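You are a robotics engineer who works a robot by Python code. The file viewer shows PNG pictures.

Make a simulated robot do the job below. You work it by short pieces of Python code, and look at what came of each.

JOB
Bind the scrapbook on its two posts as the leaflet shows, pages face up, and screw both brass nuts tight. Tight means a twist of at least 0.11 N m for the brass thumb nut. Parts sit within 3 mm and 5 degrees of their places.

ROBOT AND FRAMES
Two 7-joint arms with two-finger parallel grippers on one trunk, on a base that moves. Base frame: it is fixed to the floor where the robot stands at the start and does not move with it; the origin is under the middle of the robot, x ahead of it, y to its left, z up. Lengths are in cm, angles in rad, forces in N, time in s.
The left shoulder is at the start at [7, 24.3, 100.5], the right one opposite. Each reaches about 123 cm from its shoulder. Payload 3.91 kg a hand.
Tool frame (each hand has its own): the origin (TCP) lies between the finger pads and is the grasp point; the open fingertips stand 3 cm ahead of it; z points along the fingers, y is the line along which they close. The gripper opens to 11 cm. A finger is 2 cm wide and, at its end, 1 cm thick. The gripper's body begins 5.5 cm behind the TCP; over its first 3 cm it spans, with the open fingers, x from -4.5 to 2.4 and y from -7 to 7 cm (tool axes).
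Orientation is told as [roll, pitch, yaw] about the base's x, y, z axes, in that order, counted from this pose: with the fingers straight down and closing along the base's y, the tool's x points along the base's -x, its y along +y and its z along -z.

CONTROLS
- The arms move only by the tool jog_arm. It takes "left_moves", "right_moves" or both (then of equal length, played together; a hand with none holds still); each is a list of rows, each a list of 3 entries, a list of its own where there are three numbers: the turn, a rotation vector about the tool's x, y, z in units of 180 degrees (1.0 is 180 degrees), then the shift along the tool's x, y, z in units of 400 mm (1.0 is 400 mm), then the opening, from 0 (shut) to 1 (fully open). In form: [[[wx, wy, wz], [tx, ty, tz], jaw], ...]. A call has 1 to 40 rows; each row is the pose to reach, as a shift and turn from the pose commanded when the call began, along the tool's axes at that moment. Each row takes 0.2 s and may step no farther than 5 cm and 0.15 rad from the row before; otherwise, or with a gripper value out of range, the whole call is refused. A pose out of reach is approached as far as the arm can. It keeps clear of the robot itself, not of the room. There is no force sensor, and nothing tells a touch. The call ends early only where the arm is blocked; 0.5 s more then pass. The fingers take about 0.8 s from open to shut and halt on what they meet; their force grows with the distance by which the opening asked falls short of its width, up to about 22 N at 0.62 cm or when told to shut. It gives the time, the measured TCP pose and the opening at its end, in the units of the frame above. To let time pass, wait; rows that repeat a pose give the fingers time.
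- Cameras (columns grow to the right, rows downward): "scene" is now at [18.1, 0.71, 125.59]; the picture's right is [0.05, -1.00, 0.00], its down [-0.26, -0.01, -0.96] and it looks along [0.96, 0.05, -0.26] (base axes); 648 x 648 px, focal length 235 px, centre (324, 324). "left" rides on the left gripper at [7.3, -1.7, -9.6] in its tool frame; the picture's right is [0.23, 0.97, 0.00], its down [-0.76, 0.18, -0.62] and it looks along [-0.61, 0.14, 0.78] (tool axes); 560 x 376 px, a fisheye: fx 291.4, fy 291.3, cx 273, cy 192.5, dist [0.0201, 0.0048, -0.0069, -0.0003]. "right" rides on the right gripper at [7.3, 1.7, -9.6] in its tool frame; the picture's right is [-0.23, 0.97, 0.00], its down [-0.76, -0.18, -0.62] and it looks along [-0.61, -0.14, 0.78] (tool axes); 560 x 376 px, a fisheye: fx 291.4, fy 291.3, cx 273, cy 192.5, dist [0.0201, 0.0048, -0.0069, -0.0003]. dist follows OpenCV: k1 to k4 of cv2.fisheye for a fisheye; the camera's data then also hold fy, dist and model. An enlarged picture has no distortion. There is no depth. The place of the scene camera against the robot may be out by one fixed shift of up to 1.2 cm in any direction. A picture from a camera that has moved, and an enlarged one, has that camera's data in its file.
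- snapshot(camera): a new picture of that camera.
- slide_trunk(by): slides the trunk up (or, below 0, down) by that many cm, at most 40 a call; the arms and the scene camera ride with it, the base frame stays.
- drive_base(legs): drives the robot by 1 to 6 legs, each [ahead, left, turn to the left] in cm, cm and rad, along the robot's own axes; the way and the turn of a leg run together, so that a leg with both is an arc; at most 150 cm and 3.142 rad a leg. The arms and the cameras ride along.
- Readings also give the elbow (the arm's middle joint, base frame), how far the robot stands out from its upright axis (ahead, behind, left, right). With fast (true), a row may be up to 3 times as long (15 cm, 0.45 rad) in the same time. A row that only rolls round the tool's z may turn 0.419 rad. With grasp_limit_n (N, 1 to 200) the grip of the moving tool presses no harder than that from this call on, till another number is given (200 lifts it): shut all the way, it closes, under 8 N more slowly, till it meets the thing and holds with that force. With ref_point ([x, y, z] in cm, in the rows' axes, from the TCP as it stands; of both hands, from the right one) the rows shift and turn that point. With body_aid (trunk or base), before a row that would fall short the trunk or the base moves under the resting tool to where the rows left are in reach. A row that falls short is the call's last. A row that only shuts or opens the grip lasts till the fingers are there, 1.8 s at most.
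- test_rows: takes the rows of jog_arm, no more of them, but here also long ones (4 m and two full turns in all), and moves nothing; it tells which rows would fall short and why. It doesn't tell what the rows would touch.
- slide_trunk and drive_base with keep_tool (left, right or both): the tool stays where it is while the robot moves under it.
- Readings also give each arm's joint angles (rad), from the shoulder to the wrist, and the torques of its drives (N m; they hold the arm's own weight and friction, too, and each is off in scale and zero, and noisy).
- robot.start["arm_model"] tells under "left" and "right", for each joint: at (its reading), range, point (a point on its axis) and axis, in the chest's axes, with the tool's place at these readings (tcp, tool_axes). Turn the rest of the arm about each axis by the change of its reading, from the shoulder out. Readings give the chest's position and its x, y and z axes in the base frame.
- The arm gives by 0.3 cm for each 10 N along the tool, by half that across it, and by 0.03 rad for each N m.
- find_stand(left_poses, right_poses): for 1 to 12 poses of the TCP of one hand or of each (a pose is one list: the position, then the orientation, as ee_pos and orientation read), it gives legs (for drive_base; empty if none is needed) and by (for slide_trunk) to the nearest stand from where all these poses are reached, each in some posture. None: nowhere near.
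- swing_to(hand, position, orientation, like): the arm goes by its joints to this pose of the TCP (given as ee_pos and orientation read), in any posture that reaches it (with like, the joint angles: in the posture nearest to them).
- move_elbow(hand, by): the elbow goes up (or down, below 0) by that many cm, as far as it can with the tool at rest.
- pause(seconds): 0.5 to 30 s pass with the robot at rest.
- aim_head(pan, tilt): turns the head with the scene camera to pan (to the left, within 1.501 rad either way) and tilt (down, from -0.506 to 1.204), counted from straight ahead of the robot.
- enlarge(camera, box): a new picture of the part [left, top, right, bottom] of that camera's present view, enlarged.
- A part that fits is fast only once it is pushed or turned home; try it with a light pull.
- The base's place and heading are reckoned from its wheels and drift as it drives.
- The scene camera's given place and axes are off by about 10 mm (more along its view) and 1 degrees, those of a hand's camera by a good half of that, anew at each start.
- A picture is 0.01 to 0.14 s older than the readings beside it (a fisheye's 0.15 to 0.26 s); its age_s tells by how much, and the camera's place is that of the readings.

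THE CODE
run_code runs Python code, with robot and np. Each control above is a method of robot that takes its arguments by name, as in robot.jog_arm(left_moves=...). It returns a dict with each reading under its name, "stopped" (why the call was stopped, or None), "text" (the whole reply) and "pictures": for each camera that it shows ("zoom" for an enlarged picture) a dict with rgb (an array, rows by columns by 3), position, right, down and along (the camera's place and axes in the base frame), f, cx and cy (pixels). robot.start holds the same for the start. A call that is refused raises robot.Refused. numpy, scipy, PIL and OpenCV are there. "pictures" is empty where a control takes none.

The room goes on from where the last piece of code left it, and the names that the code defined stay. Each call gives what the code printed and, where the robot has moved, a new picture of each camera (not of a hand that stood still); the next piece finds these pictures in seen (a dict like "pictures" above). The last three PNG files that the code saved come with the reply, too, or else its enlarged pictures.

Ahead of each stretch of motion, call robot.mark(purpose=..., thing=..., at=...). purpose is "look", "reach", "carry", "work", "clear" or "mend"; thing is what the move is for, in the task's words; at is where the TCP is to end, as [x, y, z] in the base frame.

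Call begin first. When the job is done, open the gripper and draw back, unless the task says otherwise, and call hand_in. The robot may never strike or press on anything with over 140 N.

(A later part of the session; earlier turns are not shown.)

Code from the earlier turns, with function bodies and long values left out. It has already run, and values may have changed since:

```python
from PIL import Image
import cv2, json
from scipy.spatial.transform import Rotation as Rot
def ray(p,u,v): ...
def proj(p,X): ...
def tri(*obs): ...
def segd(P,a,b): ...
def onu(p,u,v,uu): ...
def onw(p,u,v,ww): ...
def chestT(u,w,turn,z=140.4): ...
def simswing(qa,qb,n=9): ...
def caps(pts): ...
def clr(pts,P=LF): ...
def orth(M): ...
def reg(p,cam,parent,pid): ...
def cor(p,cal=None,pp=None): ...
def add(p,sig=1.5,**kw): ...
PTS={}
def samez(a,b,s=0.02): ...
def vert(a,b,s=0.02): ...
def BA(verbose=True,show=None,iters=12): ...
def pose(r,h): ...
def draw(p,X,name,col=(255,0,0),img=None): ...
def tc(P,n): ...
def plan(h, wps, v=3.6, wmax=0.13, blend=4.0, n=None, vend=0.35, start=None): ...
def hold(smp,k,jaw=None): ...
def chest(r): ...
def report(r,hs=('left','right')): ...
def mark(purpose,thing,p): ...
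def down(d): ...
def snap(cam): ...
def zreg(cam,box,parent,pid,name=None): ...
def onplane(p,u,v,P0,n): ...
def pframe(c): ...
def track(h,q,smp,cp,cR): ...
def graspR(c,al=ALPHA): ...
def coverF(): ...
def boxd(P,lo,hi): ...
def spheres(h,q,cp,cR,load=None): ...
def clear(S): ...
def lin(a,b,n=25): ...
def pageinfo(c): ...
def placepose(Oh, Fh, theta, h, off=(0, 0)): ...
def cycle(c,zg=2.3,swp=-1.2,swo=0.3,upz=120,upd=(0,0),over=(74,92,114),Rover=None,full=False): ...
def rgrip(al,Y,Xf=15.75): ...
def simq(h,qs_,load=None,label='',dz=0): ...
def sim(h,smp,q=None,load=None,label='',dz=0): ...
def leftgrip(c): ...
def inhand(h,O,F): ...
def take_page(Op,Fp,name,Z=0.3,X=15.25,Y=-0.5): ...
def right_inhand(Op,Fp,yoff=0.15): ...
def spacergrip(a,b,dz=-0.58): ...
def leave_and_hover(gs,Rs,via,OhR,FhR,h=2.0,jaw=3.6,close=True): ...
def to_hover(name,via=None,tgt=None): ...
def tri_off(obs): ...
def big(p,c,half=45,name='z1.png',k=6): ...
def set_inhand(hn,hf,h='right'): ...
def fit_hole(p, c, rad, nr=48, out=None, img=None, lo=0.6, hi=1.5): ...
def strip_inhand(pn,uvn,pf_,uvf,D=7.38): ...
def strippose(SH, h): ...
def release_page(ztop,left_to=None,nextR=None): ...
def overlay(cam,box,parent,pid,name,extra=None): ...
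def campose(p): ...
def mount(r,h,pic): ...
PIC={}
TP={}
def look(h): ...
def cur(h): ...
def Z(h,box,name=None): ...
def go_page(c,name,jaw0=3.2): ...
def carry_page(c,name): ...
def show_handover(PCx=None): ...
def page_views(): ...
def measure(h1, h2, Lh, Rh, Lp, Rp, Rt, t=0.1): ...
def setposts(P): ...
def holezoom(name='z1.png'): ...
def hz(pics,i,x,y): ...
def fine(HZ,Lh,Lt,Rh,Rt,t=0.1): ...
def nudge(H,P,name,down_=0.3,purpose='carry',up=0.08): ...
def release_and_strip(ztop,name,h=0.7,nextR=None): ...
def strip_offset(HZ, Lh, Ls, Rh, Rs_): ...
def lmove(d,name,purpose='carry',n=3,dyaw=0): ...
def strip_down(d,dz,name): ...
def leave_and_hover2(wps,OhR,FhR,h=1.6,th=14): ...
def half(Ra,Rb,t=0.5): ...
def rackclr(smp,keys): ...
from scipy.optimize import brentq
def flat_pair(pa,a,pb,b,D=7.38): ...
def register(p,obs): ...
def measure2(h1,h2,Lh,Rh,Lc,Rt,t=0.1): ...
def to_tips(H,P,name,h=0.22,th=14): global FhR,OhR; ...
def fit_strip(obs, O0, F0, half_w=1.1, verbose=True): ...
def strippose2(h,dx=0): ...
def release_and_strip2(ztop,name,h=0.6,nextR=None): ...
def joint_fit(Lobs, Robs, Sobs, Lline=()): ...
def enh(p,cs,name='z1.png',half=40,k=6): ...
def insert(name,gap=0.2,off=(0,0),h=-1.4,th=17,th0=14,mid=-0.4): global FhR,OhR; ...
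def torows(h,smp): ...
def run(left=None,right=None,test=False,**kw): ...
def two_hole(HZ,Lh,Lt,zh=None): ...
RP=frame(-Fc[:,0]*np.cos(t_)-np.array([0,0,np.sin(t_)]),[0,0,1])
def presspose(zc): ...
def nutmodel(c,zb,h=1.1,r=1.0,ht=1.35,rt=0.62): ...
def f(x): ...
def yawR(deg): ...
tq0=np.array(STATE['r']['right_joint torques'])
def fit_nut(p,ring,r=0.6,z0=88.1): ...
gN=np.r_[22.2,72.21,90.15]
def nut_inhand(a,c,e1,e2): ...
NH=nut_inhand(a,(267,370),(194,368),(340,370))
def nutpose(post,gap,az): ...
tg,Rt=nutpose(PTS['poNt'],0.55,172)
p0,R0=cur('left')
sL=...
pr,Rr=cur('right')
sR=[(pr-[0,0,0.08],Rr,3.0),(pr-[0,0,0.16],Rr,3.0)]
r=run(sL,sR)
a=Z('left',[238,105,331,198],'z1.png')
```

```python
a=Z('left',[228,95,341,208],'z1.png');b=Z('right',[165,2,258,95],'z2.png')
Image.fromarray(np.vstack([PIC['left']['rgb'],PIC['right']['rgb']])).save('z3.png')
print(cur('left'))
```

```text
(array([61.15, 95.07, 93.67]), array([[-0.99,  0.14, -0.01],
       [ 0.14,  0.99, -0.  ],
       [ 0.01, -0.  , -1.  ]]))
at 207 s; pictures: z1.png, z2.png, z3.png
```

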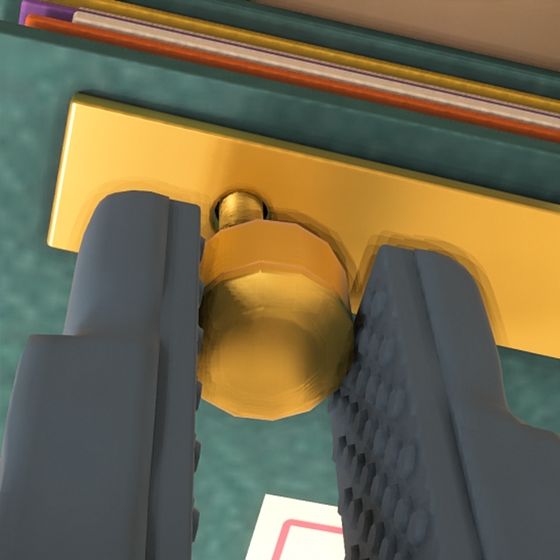

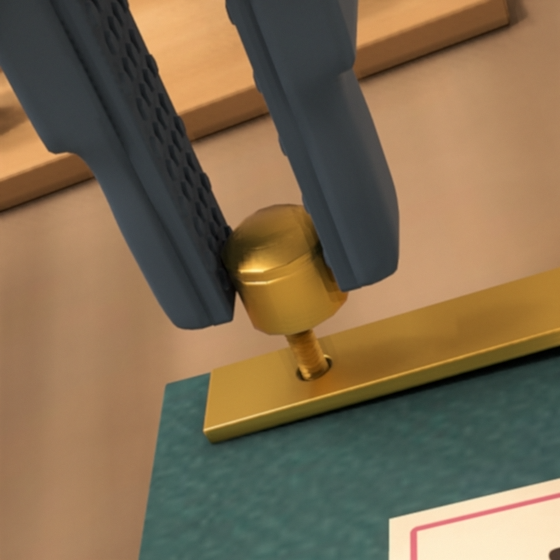

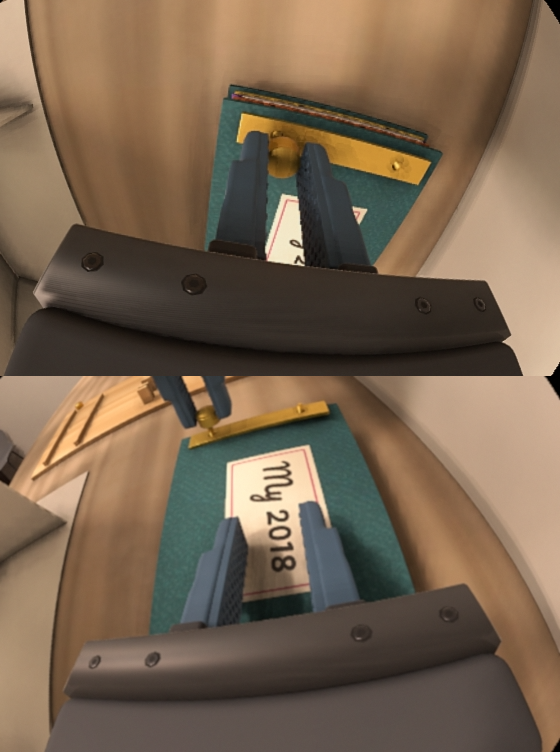

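```python
a=Z('left',[238,105,331,198]);b=Z('right',[165,2,258,95])
def crop(p,box,name,s=3,X=None,grid=20):
    x0,y0,x1,y1=box;im=cv2.resize(p['rgb'][y0:y1,x0:x1],None,fx=s,fy=s,interpolation=cv2.INTER_CUBIC).copy()
    for x in range((x0//grid+1)*grid,x1,grid): cv2.line(im,(int((x-x0+.5)*s),0),(int((x-x0+.5)*s),8),(255,255,255),1);cv2.putText(im,str(x),(int((x-x0)*s)-12,20),0,0.35,(255,255,255),1)
    for y in range((y0//grid+1)*grid,y1,grid): cv2.line(im,(0,int((y-y0+.5)*s)),(8,int((y-y0+.5)*s)),(255,255,255),1);cv2.putText(im,str(y),(10,int((y-y0)*s)+4),0,0.35,(255,255,255),1)
    if X is not None:
        for Xi,col in X:
            for u,v in proj(cor(p),Xi): cv2.circle(im,(int(round((u-x0+.5)*s)),int(round((v-y0+.5)*s))),1,col,-1)
    Image.fromarray(im).save(name)
crop(a,(150,150,400,460),'z1.png');crop(b,(190,180,400,410),'z2.png',4)
```

```text
at 207 s; pictures: z1.png, z2.png
```

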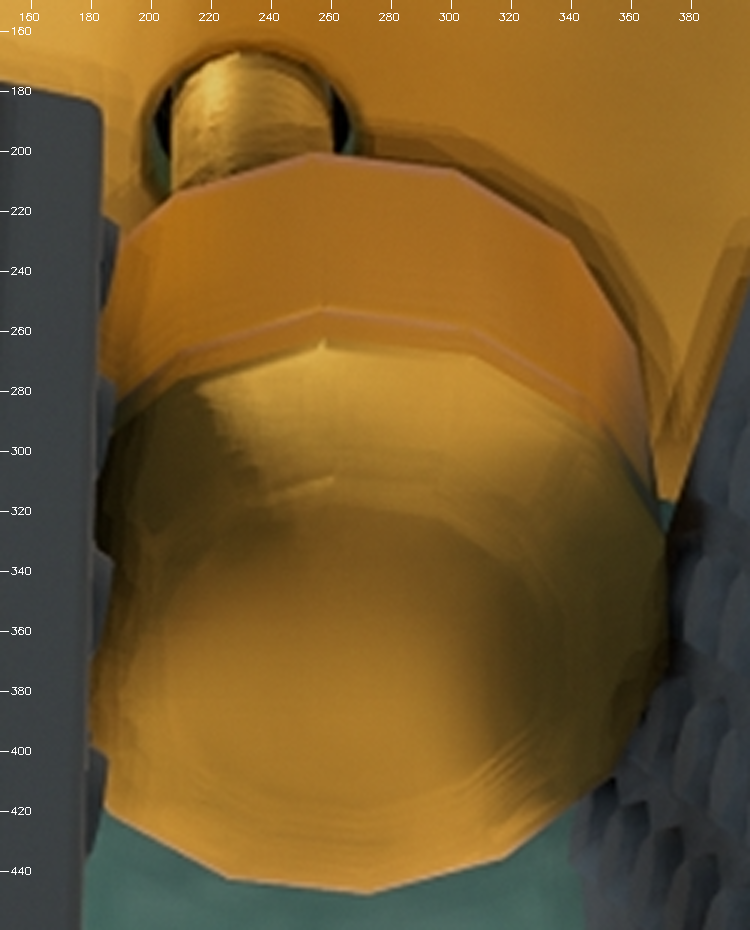

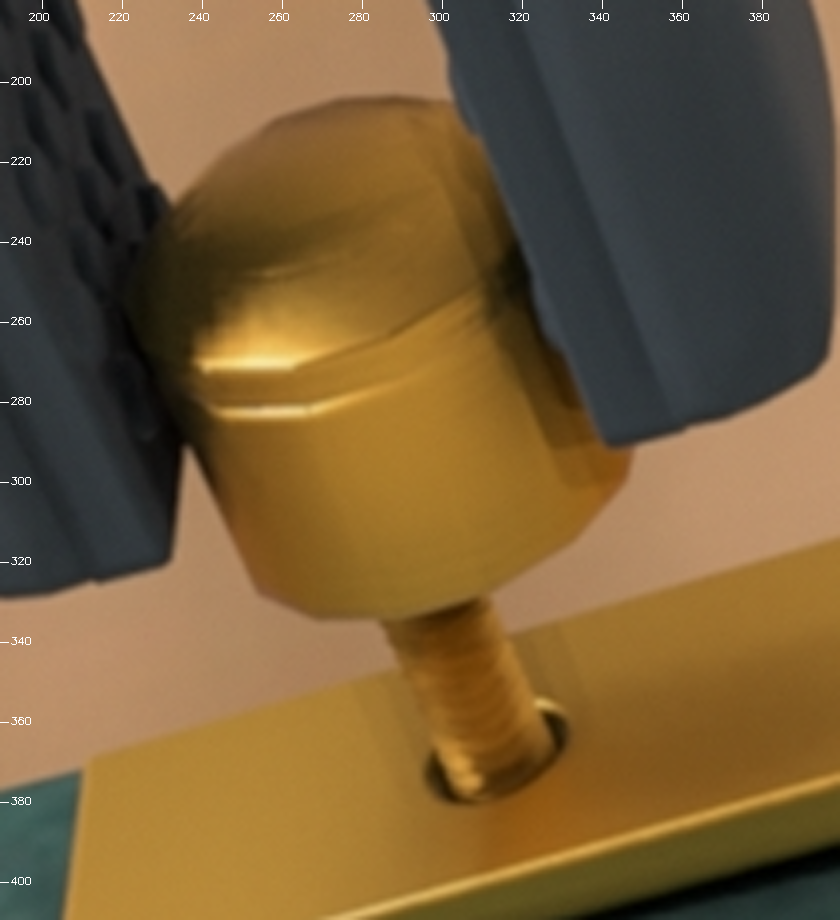

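```python
from scipy.optimize import least_squares
def fitnut(obs,x0,fixr=None):
    # obs: (pic, ring(0 bottom,1 shoulder), u, v)
    def V(x,ring):
        an=x[3]+np.arange(12)*np.pi/6;r=fixr or x[4]
        return np.c_[x[0]+r*np.cos(an),x[1]+r*np.sin(an),np.full(12,x[2]+ring*x[5])]
    def res(x):
        out=[]
        for p,ring,u,v in obs:
            q=proj(cor(p),V(x,ring))-[u,v];out+=list(q[np.argmin((q**2).sum(1))])
        return np.array(out)
    best=None
    for ph in np.linspace(0,np.pi/6,6,endpoint=False):
      for dz in(-.15,0,.15):
        s=least_squares(res,np.r_[x0[:2],x0[2]+dz,ph,0.92,0.95])
        if best is None or s.cost<best.cost: best=s
    return best.x,best.fun,V
def vplane(p,u,v):
    o,d=ray(cor(p),u,v);n=np.array([-d[1],d[0]]);n/=np.linalg.norm(n);return o[:2],n
def fitpost(edges):
    # edges: per picture (pic,[left pts],[right pts]); vertical cylinder
    def res(x):
        out=[]
        for p,L,Rr in edges:
            for u,v in L+Rr:
                o,n=vplane(p,u,v);out.append(abs(n@(x[:2]-o))-x[2])
        return np.array(out)
    A=[];B=[]
    for p,L,Rr in edges:
        m=(np.mean(L,0)+np.mean(Rr,0))/2;o,n=vplane(p,*m);A.append(n);B.append(n@o)
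    return A,B
ca=lambda x,y:(150+x/3-.5,150+y/3-.5);cb=lambda x,y:(190+x/4-.5,180+y/4-.5)
obs=[(a,0,*ca(*q)) for q in[(175,194),(312,154),(456,170),(570,240),(636,352)]]+[(a,1,*ca(*q)) for q in[(323,345),(475,355),(181,380),(228,878),(368,893),(503,858)]]+[(b,0,*cb(*q)) for q in[(258,594),(318,618),(400,618),(492,592),(575,540),(627,483)]]+[(b,1,*cb(*q)) for q in[(203,368),(295,368),(388,337),(478,287)]]
p,R=cur('left');x,f,V=fitnut(obs,p+R@NH-[0,0,1.22]);print(x,np.round(f,1))
pb,e=tri((cor(a),*ca(251,130)),(cor(b),*cb(497,750)));print('post base',pb,e)
xn=x
crop(a,(150,150,400,460),'z1.png',3,[(V(x,0),(255,0,0)),(V(x,1),(0,0,255)),(np.array([pb+[0,0,z] for z in np.arange(0,2.4,.1)]),(255,255,255))]);crop(b,(190,180,400,410),'z2.png',4,[(V(x,0),(255,0,0)),(V(x,1),(0,0,255)),(np.array([pb+[0,0,z] for z in np.arange(0,2.4,.1)]),(255,255,255))])
print(cor(a)['position'],cor(b)['position'])
```

```text
[61.01 95.04 90.44  0.21  0.84  1.14] [ -3.    2.   -0.2  -2.6   3.4  -1.4   5.2   4.1   0.2   9.1  -1.5  -0.1   3.    3.3  -5.9   6.8   0.8  -6.7   5.6  -5.8   9.5 -10.4  -1.9   1.2
  -3.9   4.4  -2.3   5.2  -0.1   3.8   0.3   2.3  -1.5  -0.3  -6.6  -0.3  -6.6   0.   -3.4  -0.7  -3.6  -3.1]
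post base [60.74 94.8  89.24] [0.04 0.04]
[ 53.85  94.02 103.26] [ 82.17  97.92 101.58]
at 207 s; pictures: z1.png, z2.png
```

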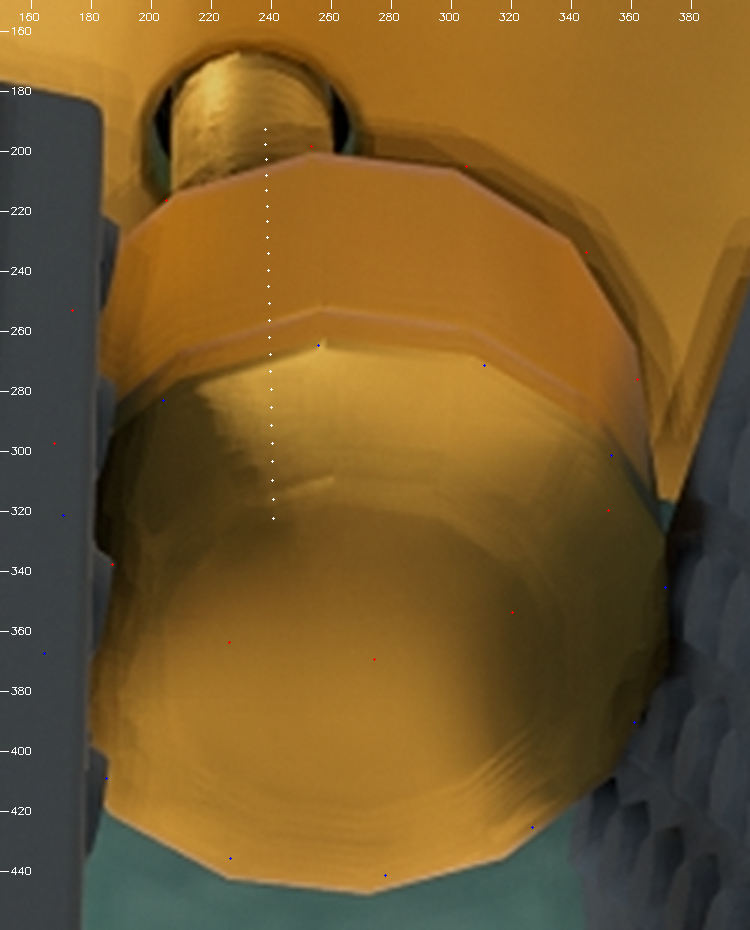

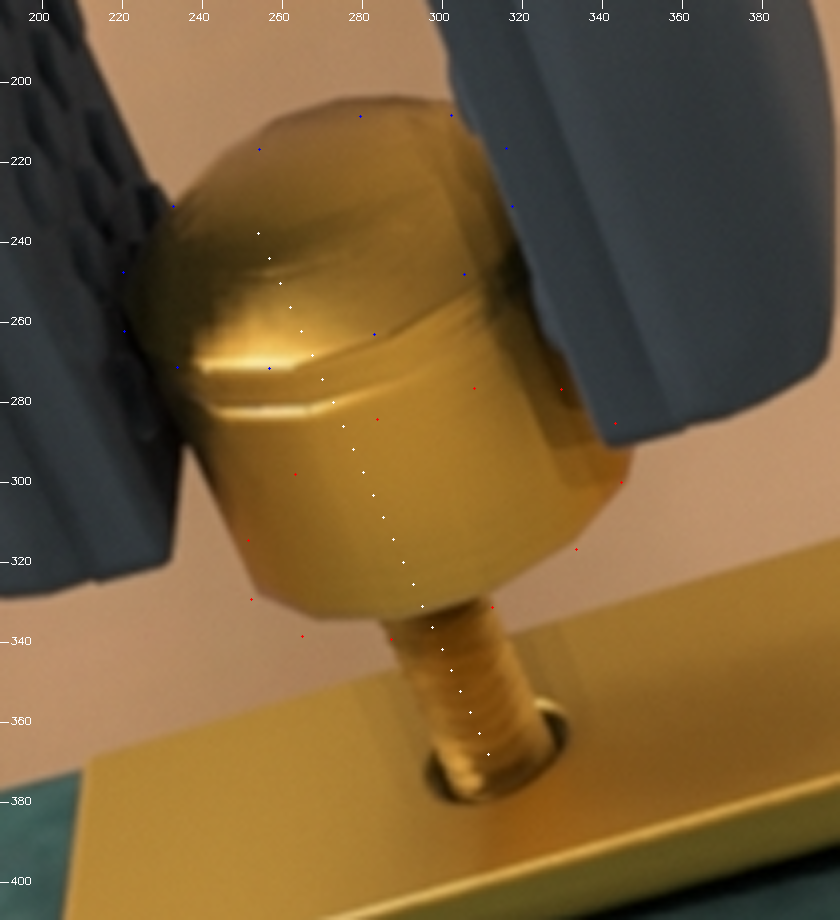

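```python
def fitnut(obs,x0,N=14,tilt=True,pbobs=None):
    # x: cx,cy,cz,phase,r,h1,tx,ty,h2,r2, pixel offset of 2nd pic (2), post base(3)
    def V(x,ring):
        an=x[3]+np.arange(N)*2*np.pi/N;r=[x[4],x[4],x[9]][ring];h=[0,x[5],x[8]][ring]
        return x[:3]+np.c_[r*np.cos(an),r*np.sin(an),np.full(N,h)]@Rot.from_rotvec([x[6],x[7],0]).as_matrix().T
    def res(x):
        out=[]
        for p,ring,u,v in obs:
            q=proj(cor(p),V(x,ring))-[u,v]+(x[10:12] if p['cam']=='right' else 0);out+=list(q[np.argmin((q**2).sum(1))])
        for p,u,v in pbobs: out+=list(3*(proj(cor(p),x[12:15])[0]-[u,v]+(x[10:12] if p['cam']=='right' else 0)))
        return np.r_[out,x[6:8]*(20 if tilt else 1e4),x[10:12]*0.1,(x[8]-x[5])*2,(x[9]-x[4])*2]
    best=None
    for ph in np.linspace(0,2*np.pi/N,6,endpoint=False):
      for dz in(-.15,0,.15):
        s=least_squares(res,np.r_[x0[:2],x0[2]+dz,ph,0.9,1.1,0,0,1.1,0.9,0,0,pb])
        if best is None or s.cost<best.cost: best=s
    return best.x,best.fun,V
obs=[(o[0],2 if (o[0] is a and o[3]>400) else o[1],o[2],o[3]) for o in obs]
pbo=[(a,*ca(251,130)),(b,*cb(497,750))]
np.set_printoptions(precision=3,suppress=True,linewidth=160)
for N in(14,16):
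  for tl in(False,True):
    x,f,V=fitnut(obs,xn[:3],N,tl,pbo);print(N,tl,x,'rms',np.sqrt(np.mean(f**2)),'nut-post',x[:3]-x[12:15])
x,f,V=fitnut(obs,xn[:3],14,True,pbo);print(np.round(f,1))
```

```text
14 False [61.067 95.033 90.478  0.175  0.891  1.055 -0.     0.     1.032  0.893  2.986 -6.173 60.772 94.762 89.173] rms 0.6915136960520273 nut-post [0.295 0.271 1.304]
14 True [61.038 95.021 90.53   0.172  0.892  1.048 -0.013  0.005  1.023  0.891  4.703 -2.672 60.746 94.758 89.228] rms 0.5235909046170557 nut-post [0.292 0.263 1.303]
16 False [61.128 95.037 90.582  0.166  0.98   1.028 -0.    -0.     0.613  1.043  3.392 -6.286 60.772 94.76  89.174] rms 1.5343199877379363 nut-post [0.356 0.277 1.408]
16 True [61.12  95.028 90.616  0.165  0.982  1.026 -0.014 -0.007  0.599  1.039  4.625 -3.627 60.752 94.758 89.215] rms 1.4479727732744196 nut-post [0.367 0.27  1.401]
[ 0.4  0.2  0.3 -0.  -0.5  0.4  0.1  0.5  0.  -0.9  0.5 -1.7  0.   0.9 -0.6  0.7  0.6  0.1  0.4  0.1  0.5 -0.3 -0.2 -0.2 -0.5  0.4  0.1  0.2  0.2 -0.2 -0.2
  0.5  0.1 -0.4 -0.   0.5 -1.2  0.  -0.2  0.4 -1.4  0.2 -0.6  0.   1.1 -0.5 -0.3  0.1  0.5 -0.3 -0.  -0. ]
at 207 s; pictures: none, as the robot has not moved
```

```python
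p,R=cur('left');NB=R.T@(x[:3]-p);print('nut bottom in tool',NB);xprev=x.copy()
d=-(x[:3]-x[12:15]);d[2]=-0.28
R2=yawR(np.degrees(np.arctan2(R[1,0],R[0,0])));tgt=x[:3]+d-R2@NB
smp=[(p+np.r_[(tgt-p)[:2]*min(1,(i+1)/2),(tgt-p)[2]*((i+1)/3)**1.5],R2,0) for i in range(3)]
mark('carry','brass nut',tgt);run(left=smp)
a=Z('left',[238,105,331,198]);b=Z('right',[165,2,258,95])
crop(a,(150,150,400,460),'z1.png');crop(b,(190,180,400,410),'z2.png',4)
```

```text
nut bottom in tool [ 0.068 -0.053  3.137]
left cam-pose [60.901 94.796 93.467] err [ 0.08  -0.005  0.08 ] [-0.307  0.141  0.026]
t 208.1 stopped None chest z 122.21
left p [60.677 94.951 93.39 ] z [-0.001 -0.004 -1.   ] x [-0.99   0.141 -0.   ] grip 1.68 
   q [ 1.283  0.438 -1.335  1.59  -1.836  1.677  2.74 ] sw -0.26 clr 17.7 elb [ 13.432  77.964 108.789] tq [38.93 -2.56 27.27 -4.38  0.02 -0.63  0.17]
at 208 s; pictures: scene, left, z1.png, z2.png
```

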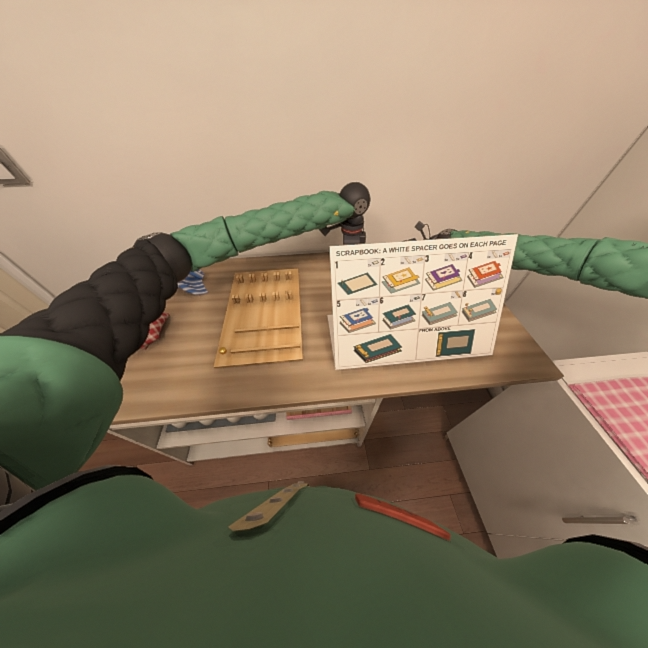

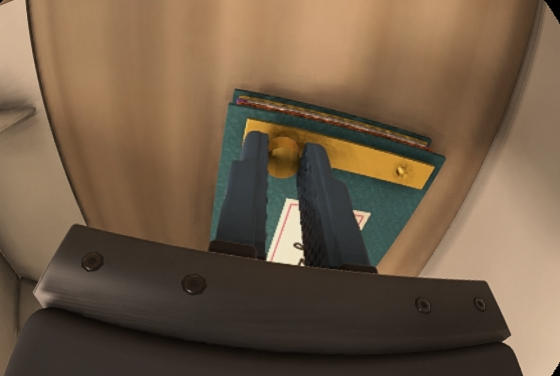

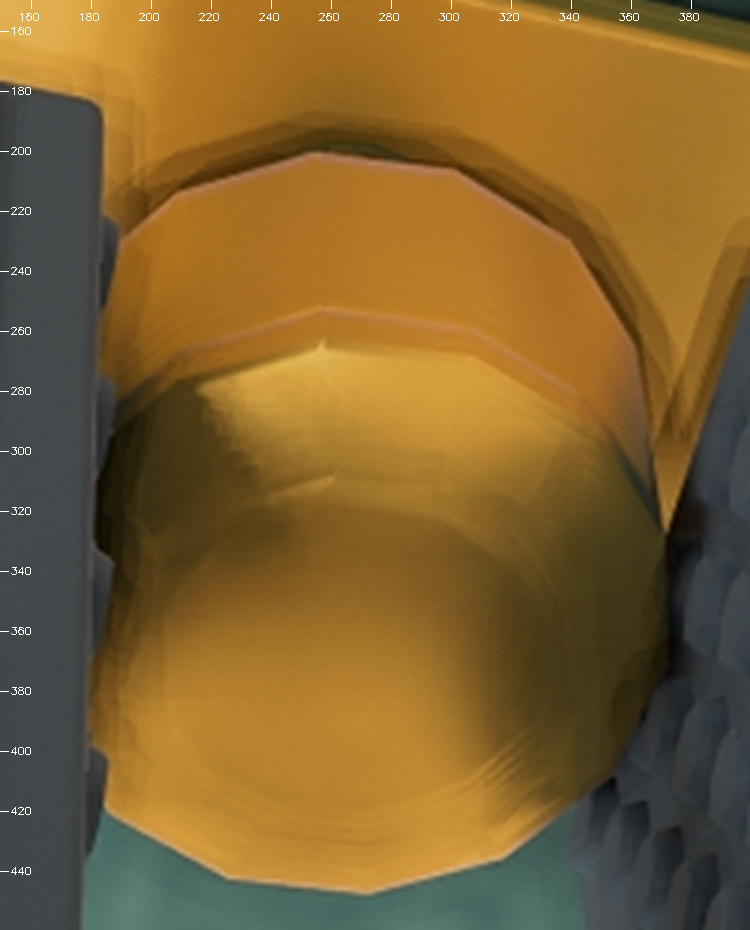

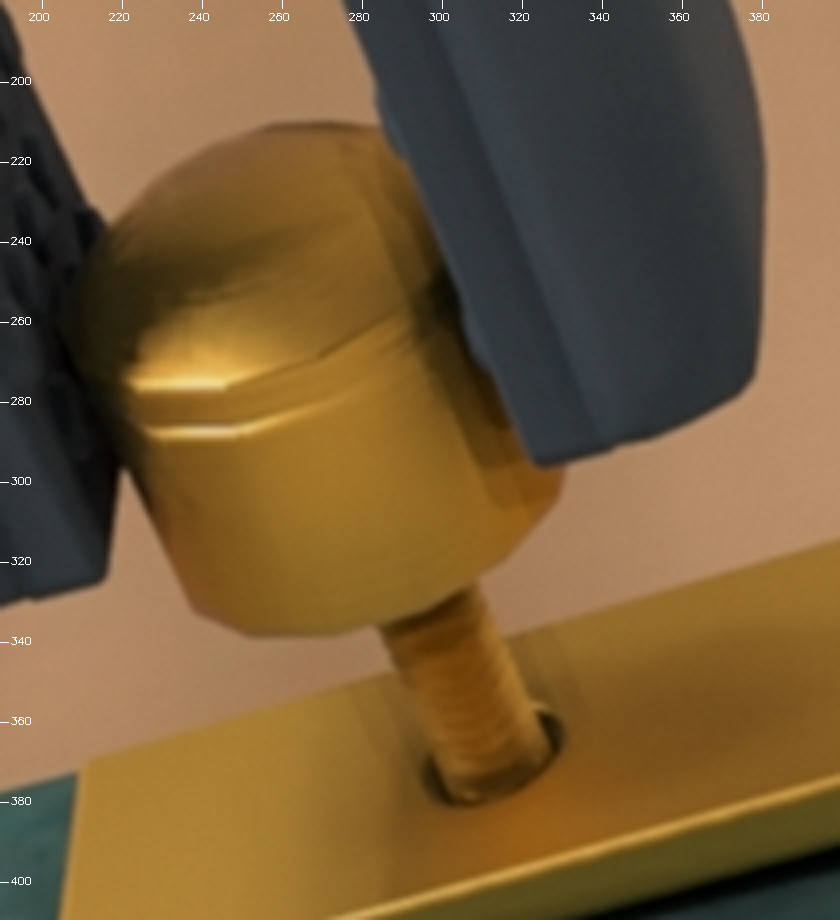

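```python
obsA=[(0,*ca(*q)) for q in[(175,194),(312,154),(456,170),(570,240),(636,352)]]+[(1,*ca(*q)) for q in[(323,345),(475,355),(181,380)]]+[(2,*ca(*q)) for q in[(228,878),(368,893),(503,858)]]
obs=[(a,*o) for o in obsA]+[(b,0,*cb(*q)) for q in[(195,610),(250,635),(332,636),(508,560),(560,502)]]+[(b,1,*cb(*q)) for q in[(135,386),(226,385),(320,355),(410,306)]]
print('old post base projects to',(proj(cor(a),xprev[12:15])[0]+.5-150)*3)
for pbl in [ca(346,225),proj(cor(a),xprev[12:15])[0]]:
    x,f,V=fitnut(obs,cur('left')[0]+cur('left')[1]@NB,14,True,[(a,*pbl),(b,*cb(492,752))]);print(x,'rms',np.sqrt(np.mean(f**2)),'nut-post',x[:3]-x[12:15])
print(cur('left')[1].T@(x[:3]-cur('left')[0]))
```

```text
old post base projects to [338.797 230.417]
[60.793 94.733 90.382  0.173  0.891  1.053 -0.015 -0.007  1.016  0.887  2.029 -3.662 60.744 94.777 89.194] rms 0.6652520584036219 nut-post [ 0.049 -0.045  1.188]
[60.802 94.73  90.368  0.171  0.894  1.055 -0.017 -0.007  1.015  0.888  2.208 -5.085 60.768 94.76  89.185] rms 0.494033814502443 nut-post [ 0.034 -0.03   1.183]
[ 0.084 -0.062  3.1  ]
at 208 s; pictures: none, as the robot has not moved
```

```python
p,R=cur('left');tgt=p+[-0.04,0.035,-0.55]
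smp=[(p+np.r_[(tgt-p)[:2]*min(1,(i+1)/2),(tgt-p)[2]*((i+1)/4)],R,0) for i in range(4)]
mark('carry','brass nut',tgt);run(left=smp);CMD=(tgt,R)
a=Z('left',[238,105,331,198]);b=Z('right',[165,2,258,95])
crop(a,(150,150,400,460),'z1.png');crop(b,(190,180,400,410),'z2.png',4)
```

```text
left cam-pose [60.834 94.897 92.82 ] err [-0.027  0.066 -0.098] [ 0.123 -0.232  0.039]
t 209.3 stopped None chest z 122.21
left p [60.482 94.919 92.85 ] z [ 0.002 -0.003 -1.   ] x [-0.99   0.141 -0.002] grip 1.68 
   q [ 1.278  0.442 -1.337  1.59  -1.841  1.67   2.738] sw -0.26 clr 17.8 elb [ 13.242  77.878 108.567] tq [37.53 -1.42 24.79 -2.09  0.12  0.44  0.22]
at 209 s; pictures: scene, left, z1.png, z2.png
```

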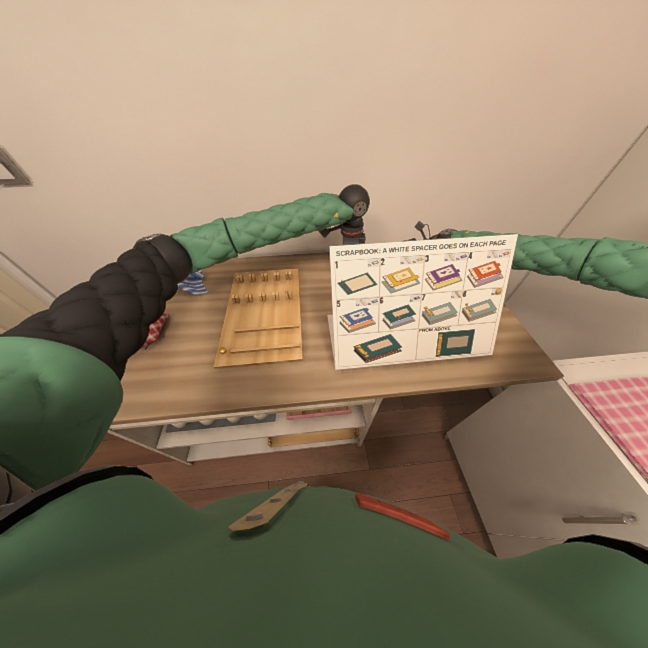

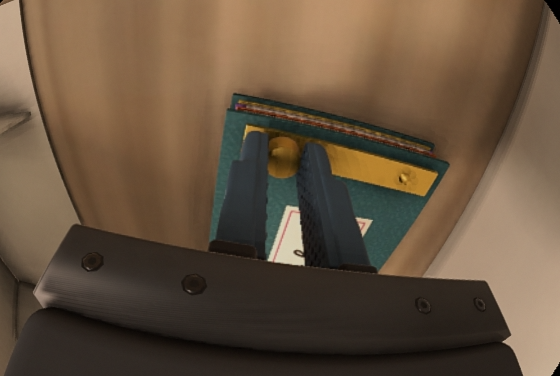

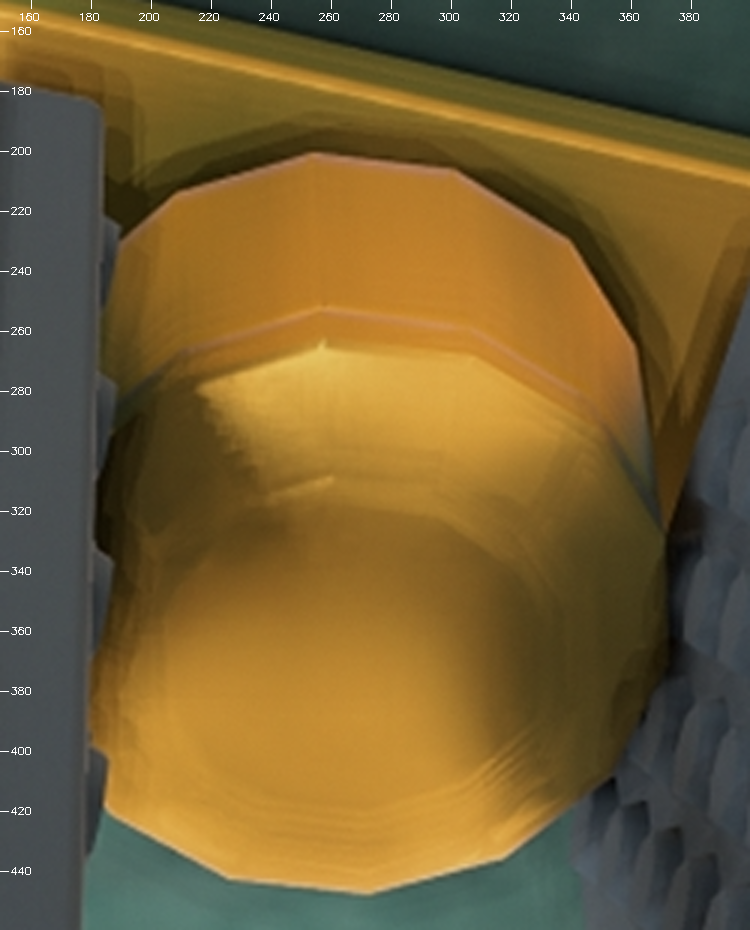

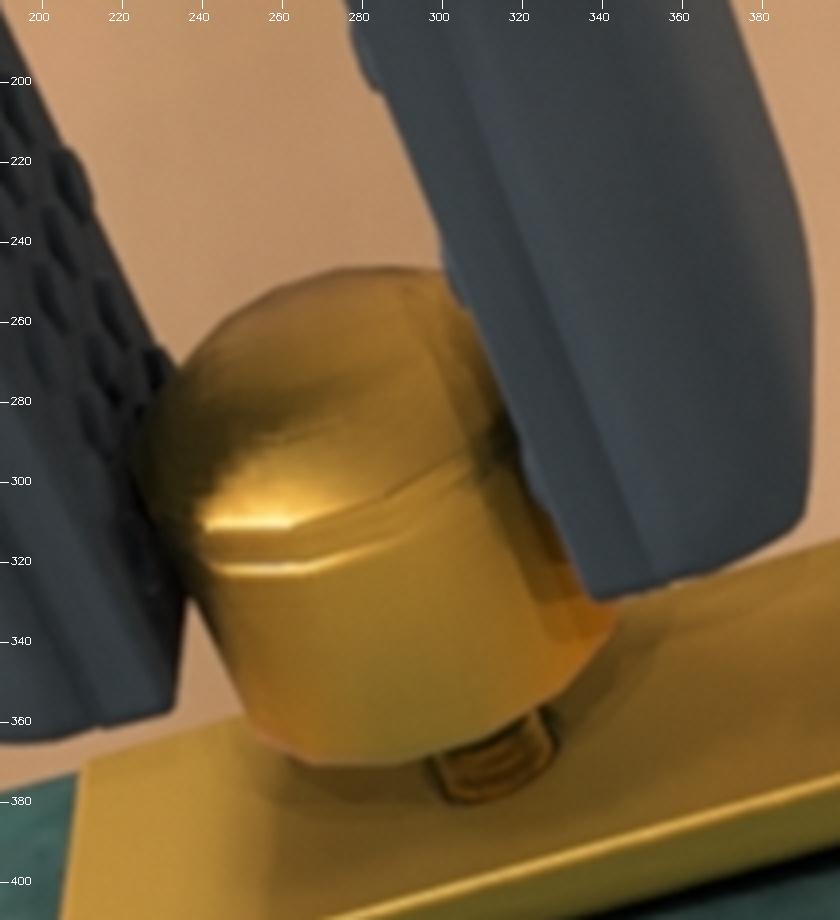

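```python
PB=x[12:15].copy()
obs=[(a,*o) for o in obsA]+[(b,0,*cb(*q)) for q in[(250,738),(310,764),(390,765),(480,738),(565,690),(616,630)]]+[(b,1,*cb(*q)) for q in[(205,527),(295,526),(385,497),(472,450)]]
x,f,V=fitnut(obs,cur('left')[0]+cur('left')[1]@NB,14,True,[(a,*proj(cor(a),PB)[0]),(b,*cb(492,752))]);print(x,'rms',np.sqrt(np.mean(f**2)),'nut-post',x[:3]-x[12:15])
print(cur('left')[1].T@(x[:3]-cur('left')[0]))
print(robot.start['arm_model']['left'])
```

```text
[60.779 94.819 89.684  0.155  0.911  1.055 -0.03  -0.007  1.01   0.888 -2.652 -9.74  60.811 94.775 89.106] rms 1.637754156636925 nut-post [-0.032  0.044  0.577]
[ 0.05  -0.076  3.136]
{'at': [1.67203, 0.96534, -1.17426, 1.82422, -1.38736, 2.01236, -2.23071], 'range': [[-1.15192, 2.96706], [-0.40143, 2.56563], [-2.56563, 2.56563], [0.03491, 2.51327], [-2.86234, 2.86234], [-2.00713, 2.00713], [-3.00197, 3.00197]], 'point': [[6.07, 15.54, 0.14], [6.07, 24.2, 0.14], [15.25, 37.54, 1.17], [39.3, 66.71, 5.29], [50.73, 57.77, 12.93], [69.29, 33.51, 27.74], [69.39, 33.51, 22.24]], 'axis': [[0.0, -1.0, -0.0005], [-0.1103, -0.0005, 0.9939], [-0.5657, -0.8222, -0.0632], [0.4173, -0.2194, -0.8819], [-0.5467, 0.7146, -0.4365], [0.7899, 0.6131, 0.0143], [-0.0175, -0.0008, 0.9998]], 'slides': [False, False, False, False, False, False, False], 'tcp': [69.62, 33.53, 8.75], 'tool_axes': [[-0.9998, -0.0001, -0.0175], [-0.0001, 1.0, 0.0008], [0.0175, 0.0008, -0.9998]]}
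at 209 s; pictures: none, as the robot has not moved
```

```python
p,R=cur('left')
a2=Z('left',[228,95,341,208]);crop(a2,(60,150,500,400),'z1.png',2)
off=x[10:12]
for z0 in(2.4,2.6,2.8,3.0):
    g=lambda pic,uv:(R.T@(onplane(cor(pic),*uv,p+R[:,2]*z0,R[:,2])-p))[:2]
    print(z0,'a',g(a,ca(103,105)),g(a2,(385,246)),'b',g(b,np.array(cb(174,707))-off),g(b,np.array(cb(595,598))-off),'b far corner of left finger',g(b,np.array(cb(188,597))-off))
```

```text
2.4 a [ 1.295 -0.997] [1.281 0.839] b [-1.321 -0.845] [-1.305  0.969] b far corner of left finger [-0.568 -0.84 ]
2.6 a [ 1.196 -0.978] [1.183 0.888] b [-0.972 -0.968] [-0.956  0.879] b far corner of left finger [-0.206 -0.963]
2.8 a [ 1.098 -0.959] [1.084 0.938] b [-0.624 -1.091] [-0.607  0.789] b far corner of left finger [ 0.157 -1.086]
3.0 a [ 0.999 -0.94 ] [0.985 0.988] b [-0.275 -1.214] [-0.258  0.698] b far corner of left finger [ 0.519 -1.209]
at 209 s; pictures: z1.png
```

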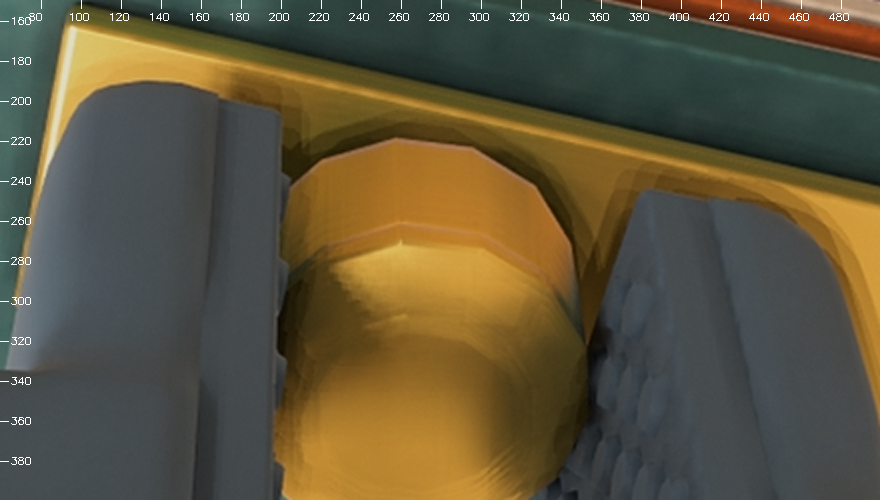

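```python
print(RP); print(cur('right'))
pr,Rr=cur('right');pl,Rl=cur('left')
for zt in(-5.5,-8.5,-13.5,-19):
    print(zt,'axis',pr+Rr@[0,0,zt],'-x side',pr+Rr@[-4.5,0,zt])
print('cam',pl+Rl@[7.3,-1.7,-9.6])
Image.fromarray(PIC['right']['rgb']).save('z1.png')
s=robot.enlarge(camera='scene',box=[310,170,470,260])['pictures']['zoom'];Image.fromarray(s['rgb']).save('z2.png')
```

```text
[[-0.371  0.14  -0.918]
 [ 0.052  0.99   0.129]
 [ 0.927  0.    -0.375]]
(array([75.182, 97.086, 90.789]), array([[-0.365,  0.133, -0.922],
       [ 0.047,  0.991,  0.124],
       [ 0.93 ,  0.002, -0.368]]))
-5.5 axis [80.251 96.402 92.811] -x side [81.892 96.19  88.626]
-8.5 axis [83.016 96.028 93.914] -x side [84.657 95.816 89.729]
-13.5 axis [87.624 95.406 95.752] -x side [89.265 95.194 91.567]
-19 axis [92.693 94.722 97.774] -x side [94.334 94.51  93.589]
cam [ 53.352  94.28  102.41 ]
at 209 s; pictures: z1.png, z2.png
```

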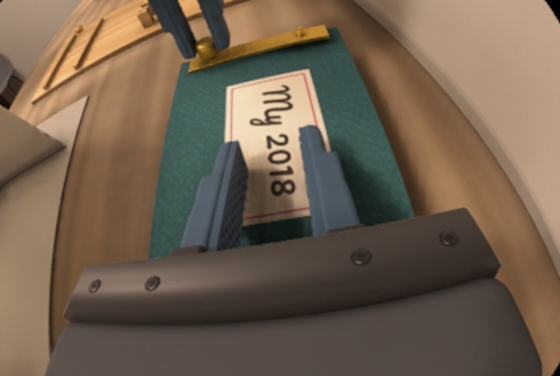

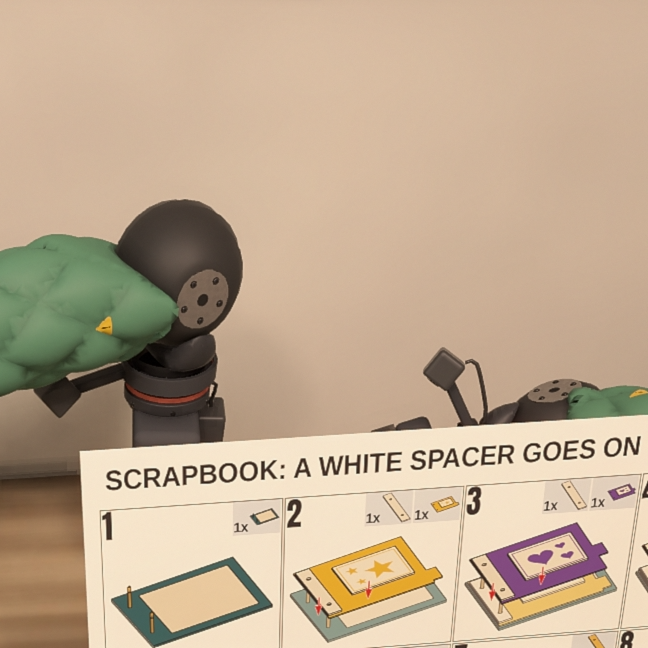

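```python
def azof(R): return np.degrees(np.arctan2(R[1,0],R[0,0]))
def prof(total,wmax=0.40,acc=0.12,w0=0.1,w1=0.08):
    s=np.linspace(0,total,800);v=np.minimum(wmax,np.minimum(np.sqrt(w0**2+2*acc*s),np.sqrt(w1**2+2*acc*(total-s))))
    t=np.r_[0,np.cumsum(np.diff(s)/(0.5*(v[1:]+v[:-1])))];N=int(np.ceil(t[-1]));return np.interp(np.linspace(0,t[-1],N+1)[1:],t,s)
def stroke(p0,R0,ang,dz,NO=(0,0,0),press=0,jaw=0,**k):
    # ang>0: clockwise from above, about the tool's own z through the point NO
    NO=np.array(NO,float);C=p0+R0@NO;out=[]
    for i,s in enumerate(prof(abs(ang),**k)):
        R=R0@Rot.from_rotvec([0,0,np.sign(ang)*s]).as_matrix()
        out.append((C-R@NO+[0,0,dz*s/abs(ang)-press*min(1,(i+1)/3)],R,jaw))
    return out
p,R=cur('left');smp=stroke(p,R,5.58,-0.08,(-0.06,0,0),press=0.2,wmax=0.33,acc=0.06,w0=0.05)
print(len(smp),azof(R),azof(smp[3][1]),azof(smp[-1][1]),smp[-1][0]);run(left=smp,test=True);print(sim('left',smp))
mark('work','brass nut',smp[-1][0]);run(left=smp,grasp_limit_n=15);CMD=smp[-1][:2]
a=Z('left',[228,95,341,208],'z1.png');b=Z('right',[165,2,258,95]);crop(b,(190,180,400,410),'z2.png',4)
```

```text
21 171.84941217906757 134.55666872923513 -147.8612465395523 [60.843 94.857 92.54 ]
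21 rows: left hand would fall short: row 12, 13, 14, 15, 16, 17, 18, 19, 20, 21 (row 12: joint 6, 7 at its end (1 is at the shoulder); short by 0.1 cm and 2.583 rad; another posture of the arm reaches the last pose; with body_aid the robot looks for a place from which the rows are in reach)
 left 21 [leaf,wall,shelf,rack,table] [13.698  6.236 71.146  2.373  3.14 ]   sw 0.00 lim 0.18 q [ 1.462  0.445 -1.617  1.56  -1.665  1.474 -2.823]
[ 1.462  0.445 -1.617  1.56  -1.665  1.474 -2.823]
left cam-pose [60.862 94.86  92.707] err [0.02  0.003 0.167] [-0.023 -0.292 -0.016]
t 213.8 stopped None chest z 122.53
left p [60.52  94.817 92.62 ] z [ 0.007 -0.002 -1.   ] x [-0.847 -0.532 -0.005] grip 1.68 
   q [ 1.461  0.459 -1.606  1.592 -1.677  1.478 -2.808] sw -0.01 clr 18.1 elb [ 12.523  79.298 117.014] tq [37.96 -4.12 26.88 -6.73 -0.36 -1.08  0.11]
at 214 s; pictures: scene, left, z1.png, z2.png
```

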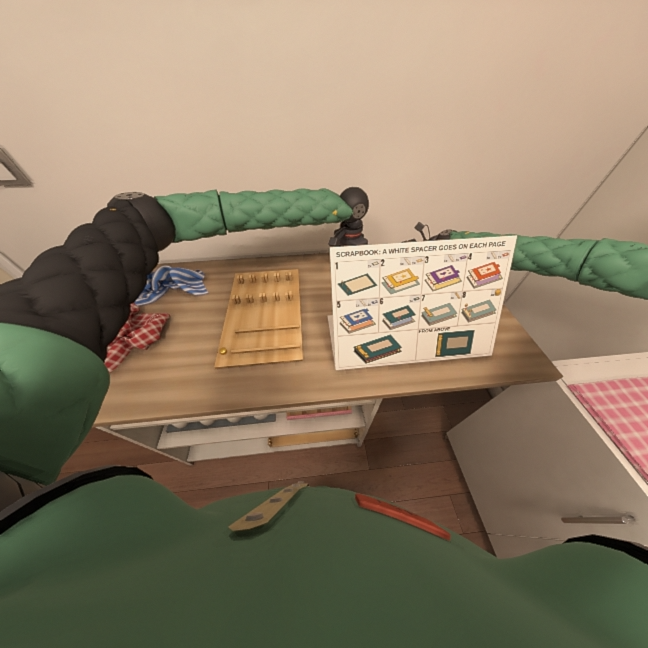

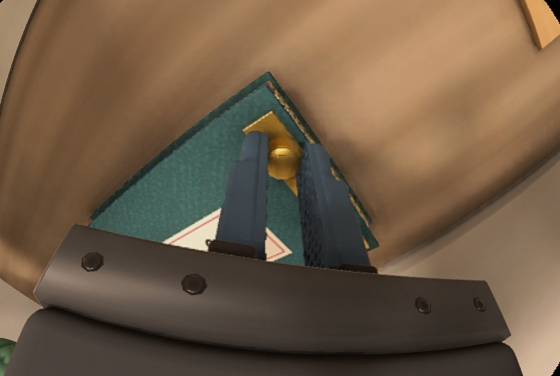

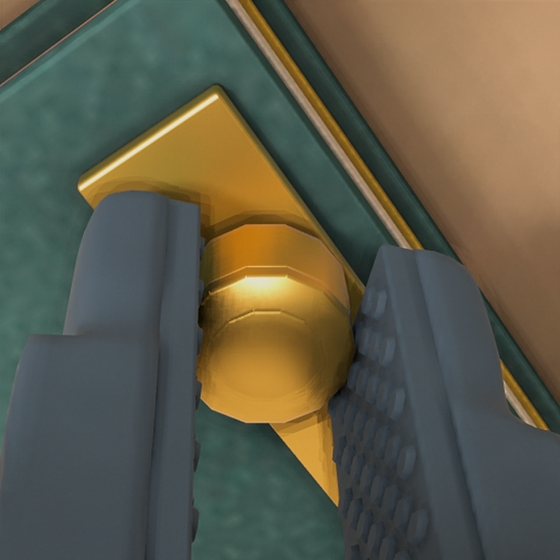

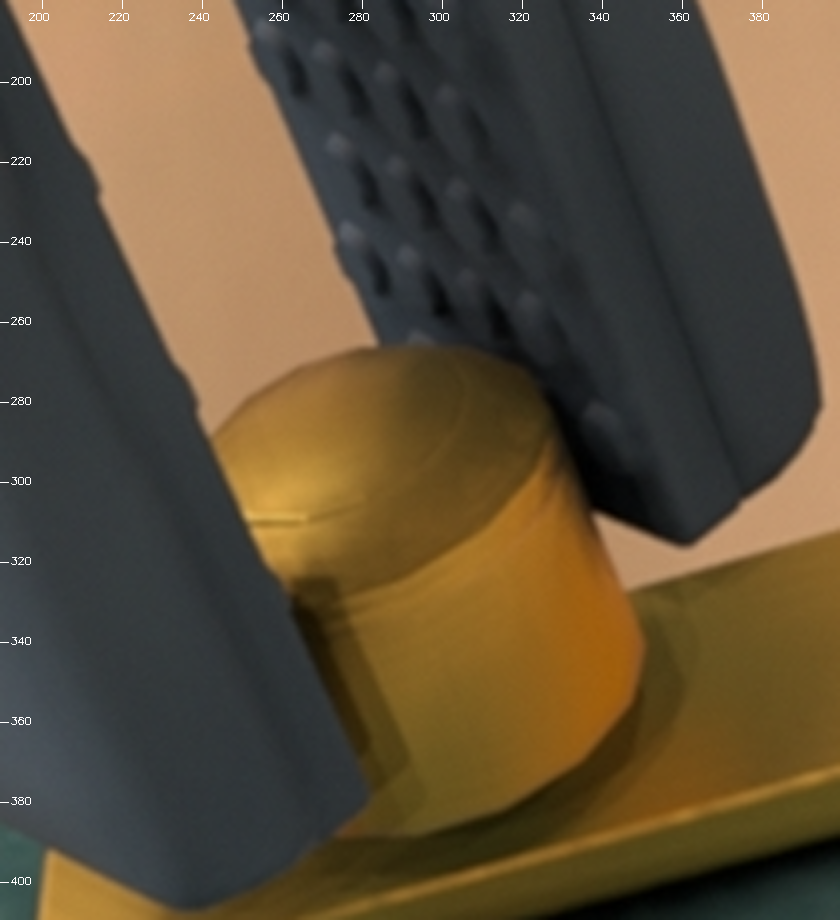

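```python
p,R=CMD;TP['left']=CMD
C=p+R@np.array([-0.07,0,0])
back=stroke(p,R,-5.60,0,(0,0,0),jaw=3.0,wmax=0.40,acc=0.14,w0=0.12,w1=0.1)
back=[(p+(C-p)*min(1,(i+1)/6),s[1],s[2]) for i,s in enumerate(back)]
smp=[(p,R,3.0)]+back;print(len(smp))
mark('work','brass nut',smp[-1][0]);run(left=smp);CMD=smp[-1][:2]
a=Z('left',[238,105,331,198]);b=Z('right',[165,2,258,95])
crop(a,(150,150,400,460),'z1.png');crop(b,(190,200,400,430),'z2.png',4)
```

```text
17
left cam-pose [60.819 94.886 92.578] err [-0.083 -0.008  0.038] [0.035 0.012 0.108]
t 217.9 stopped None chest z 122.34
left p [60.553 94.88  92.61 ] z [ 0.003 -0.    -1.   ] x [-0.993  0.118 -0.003] grip 3.01 
   q [ 1.269  0.44  -1.335  1.588 -1.848  1.667  2.759] sw -0.26 clr 17.7 elb [ 13.374  77.781 108.258] tq [38.88 -1.63 23.5  -4.99  0.05 -0.44  0.18]
at 218 s; pictures: scene, left, z1.png, z2.png
```

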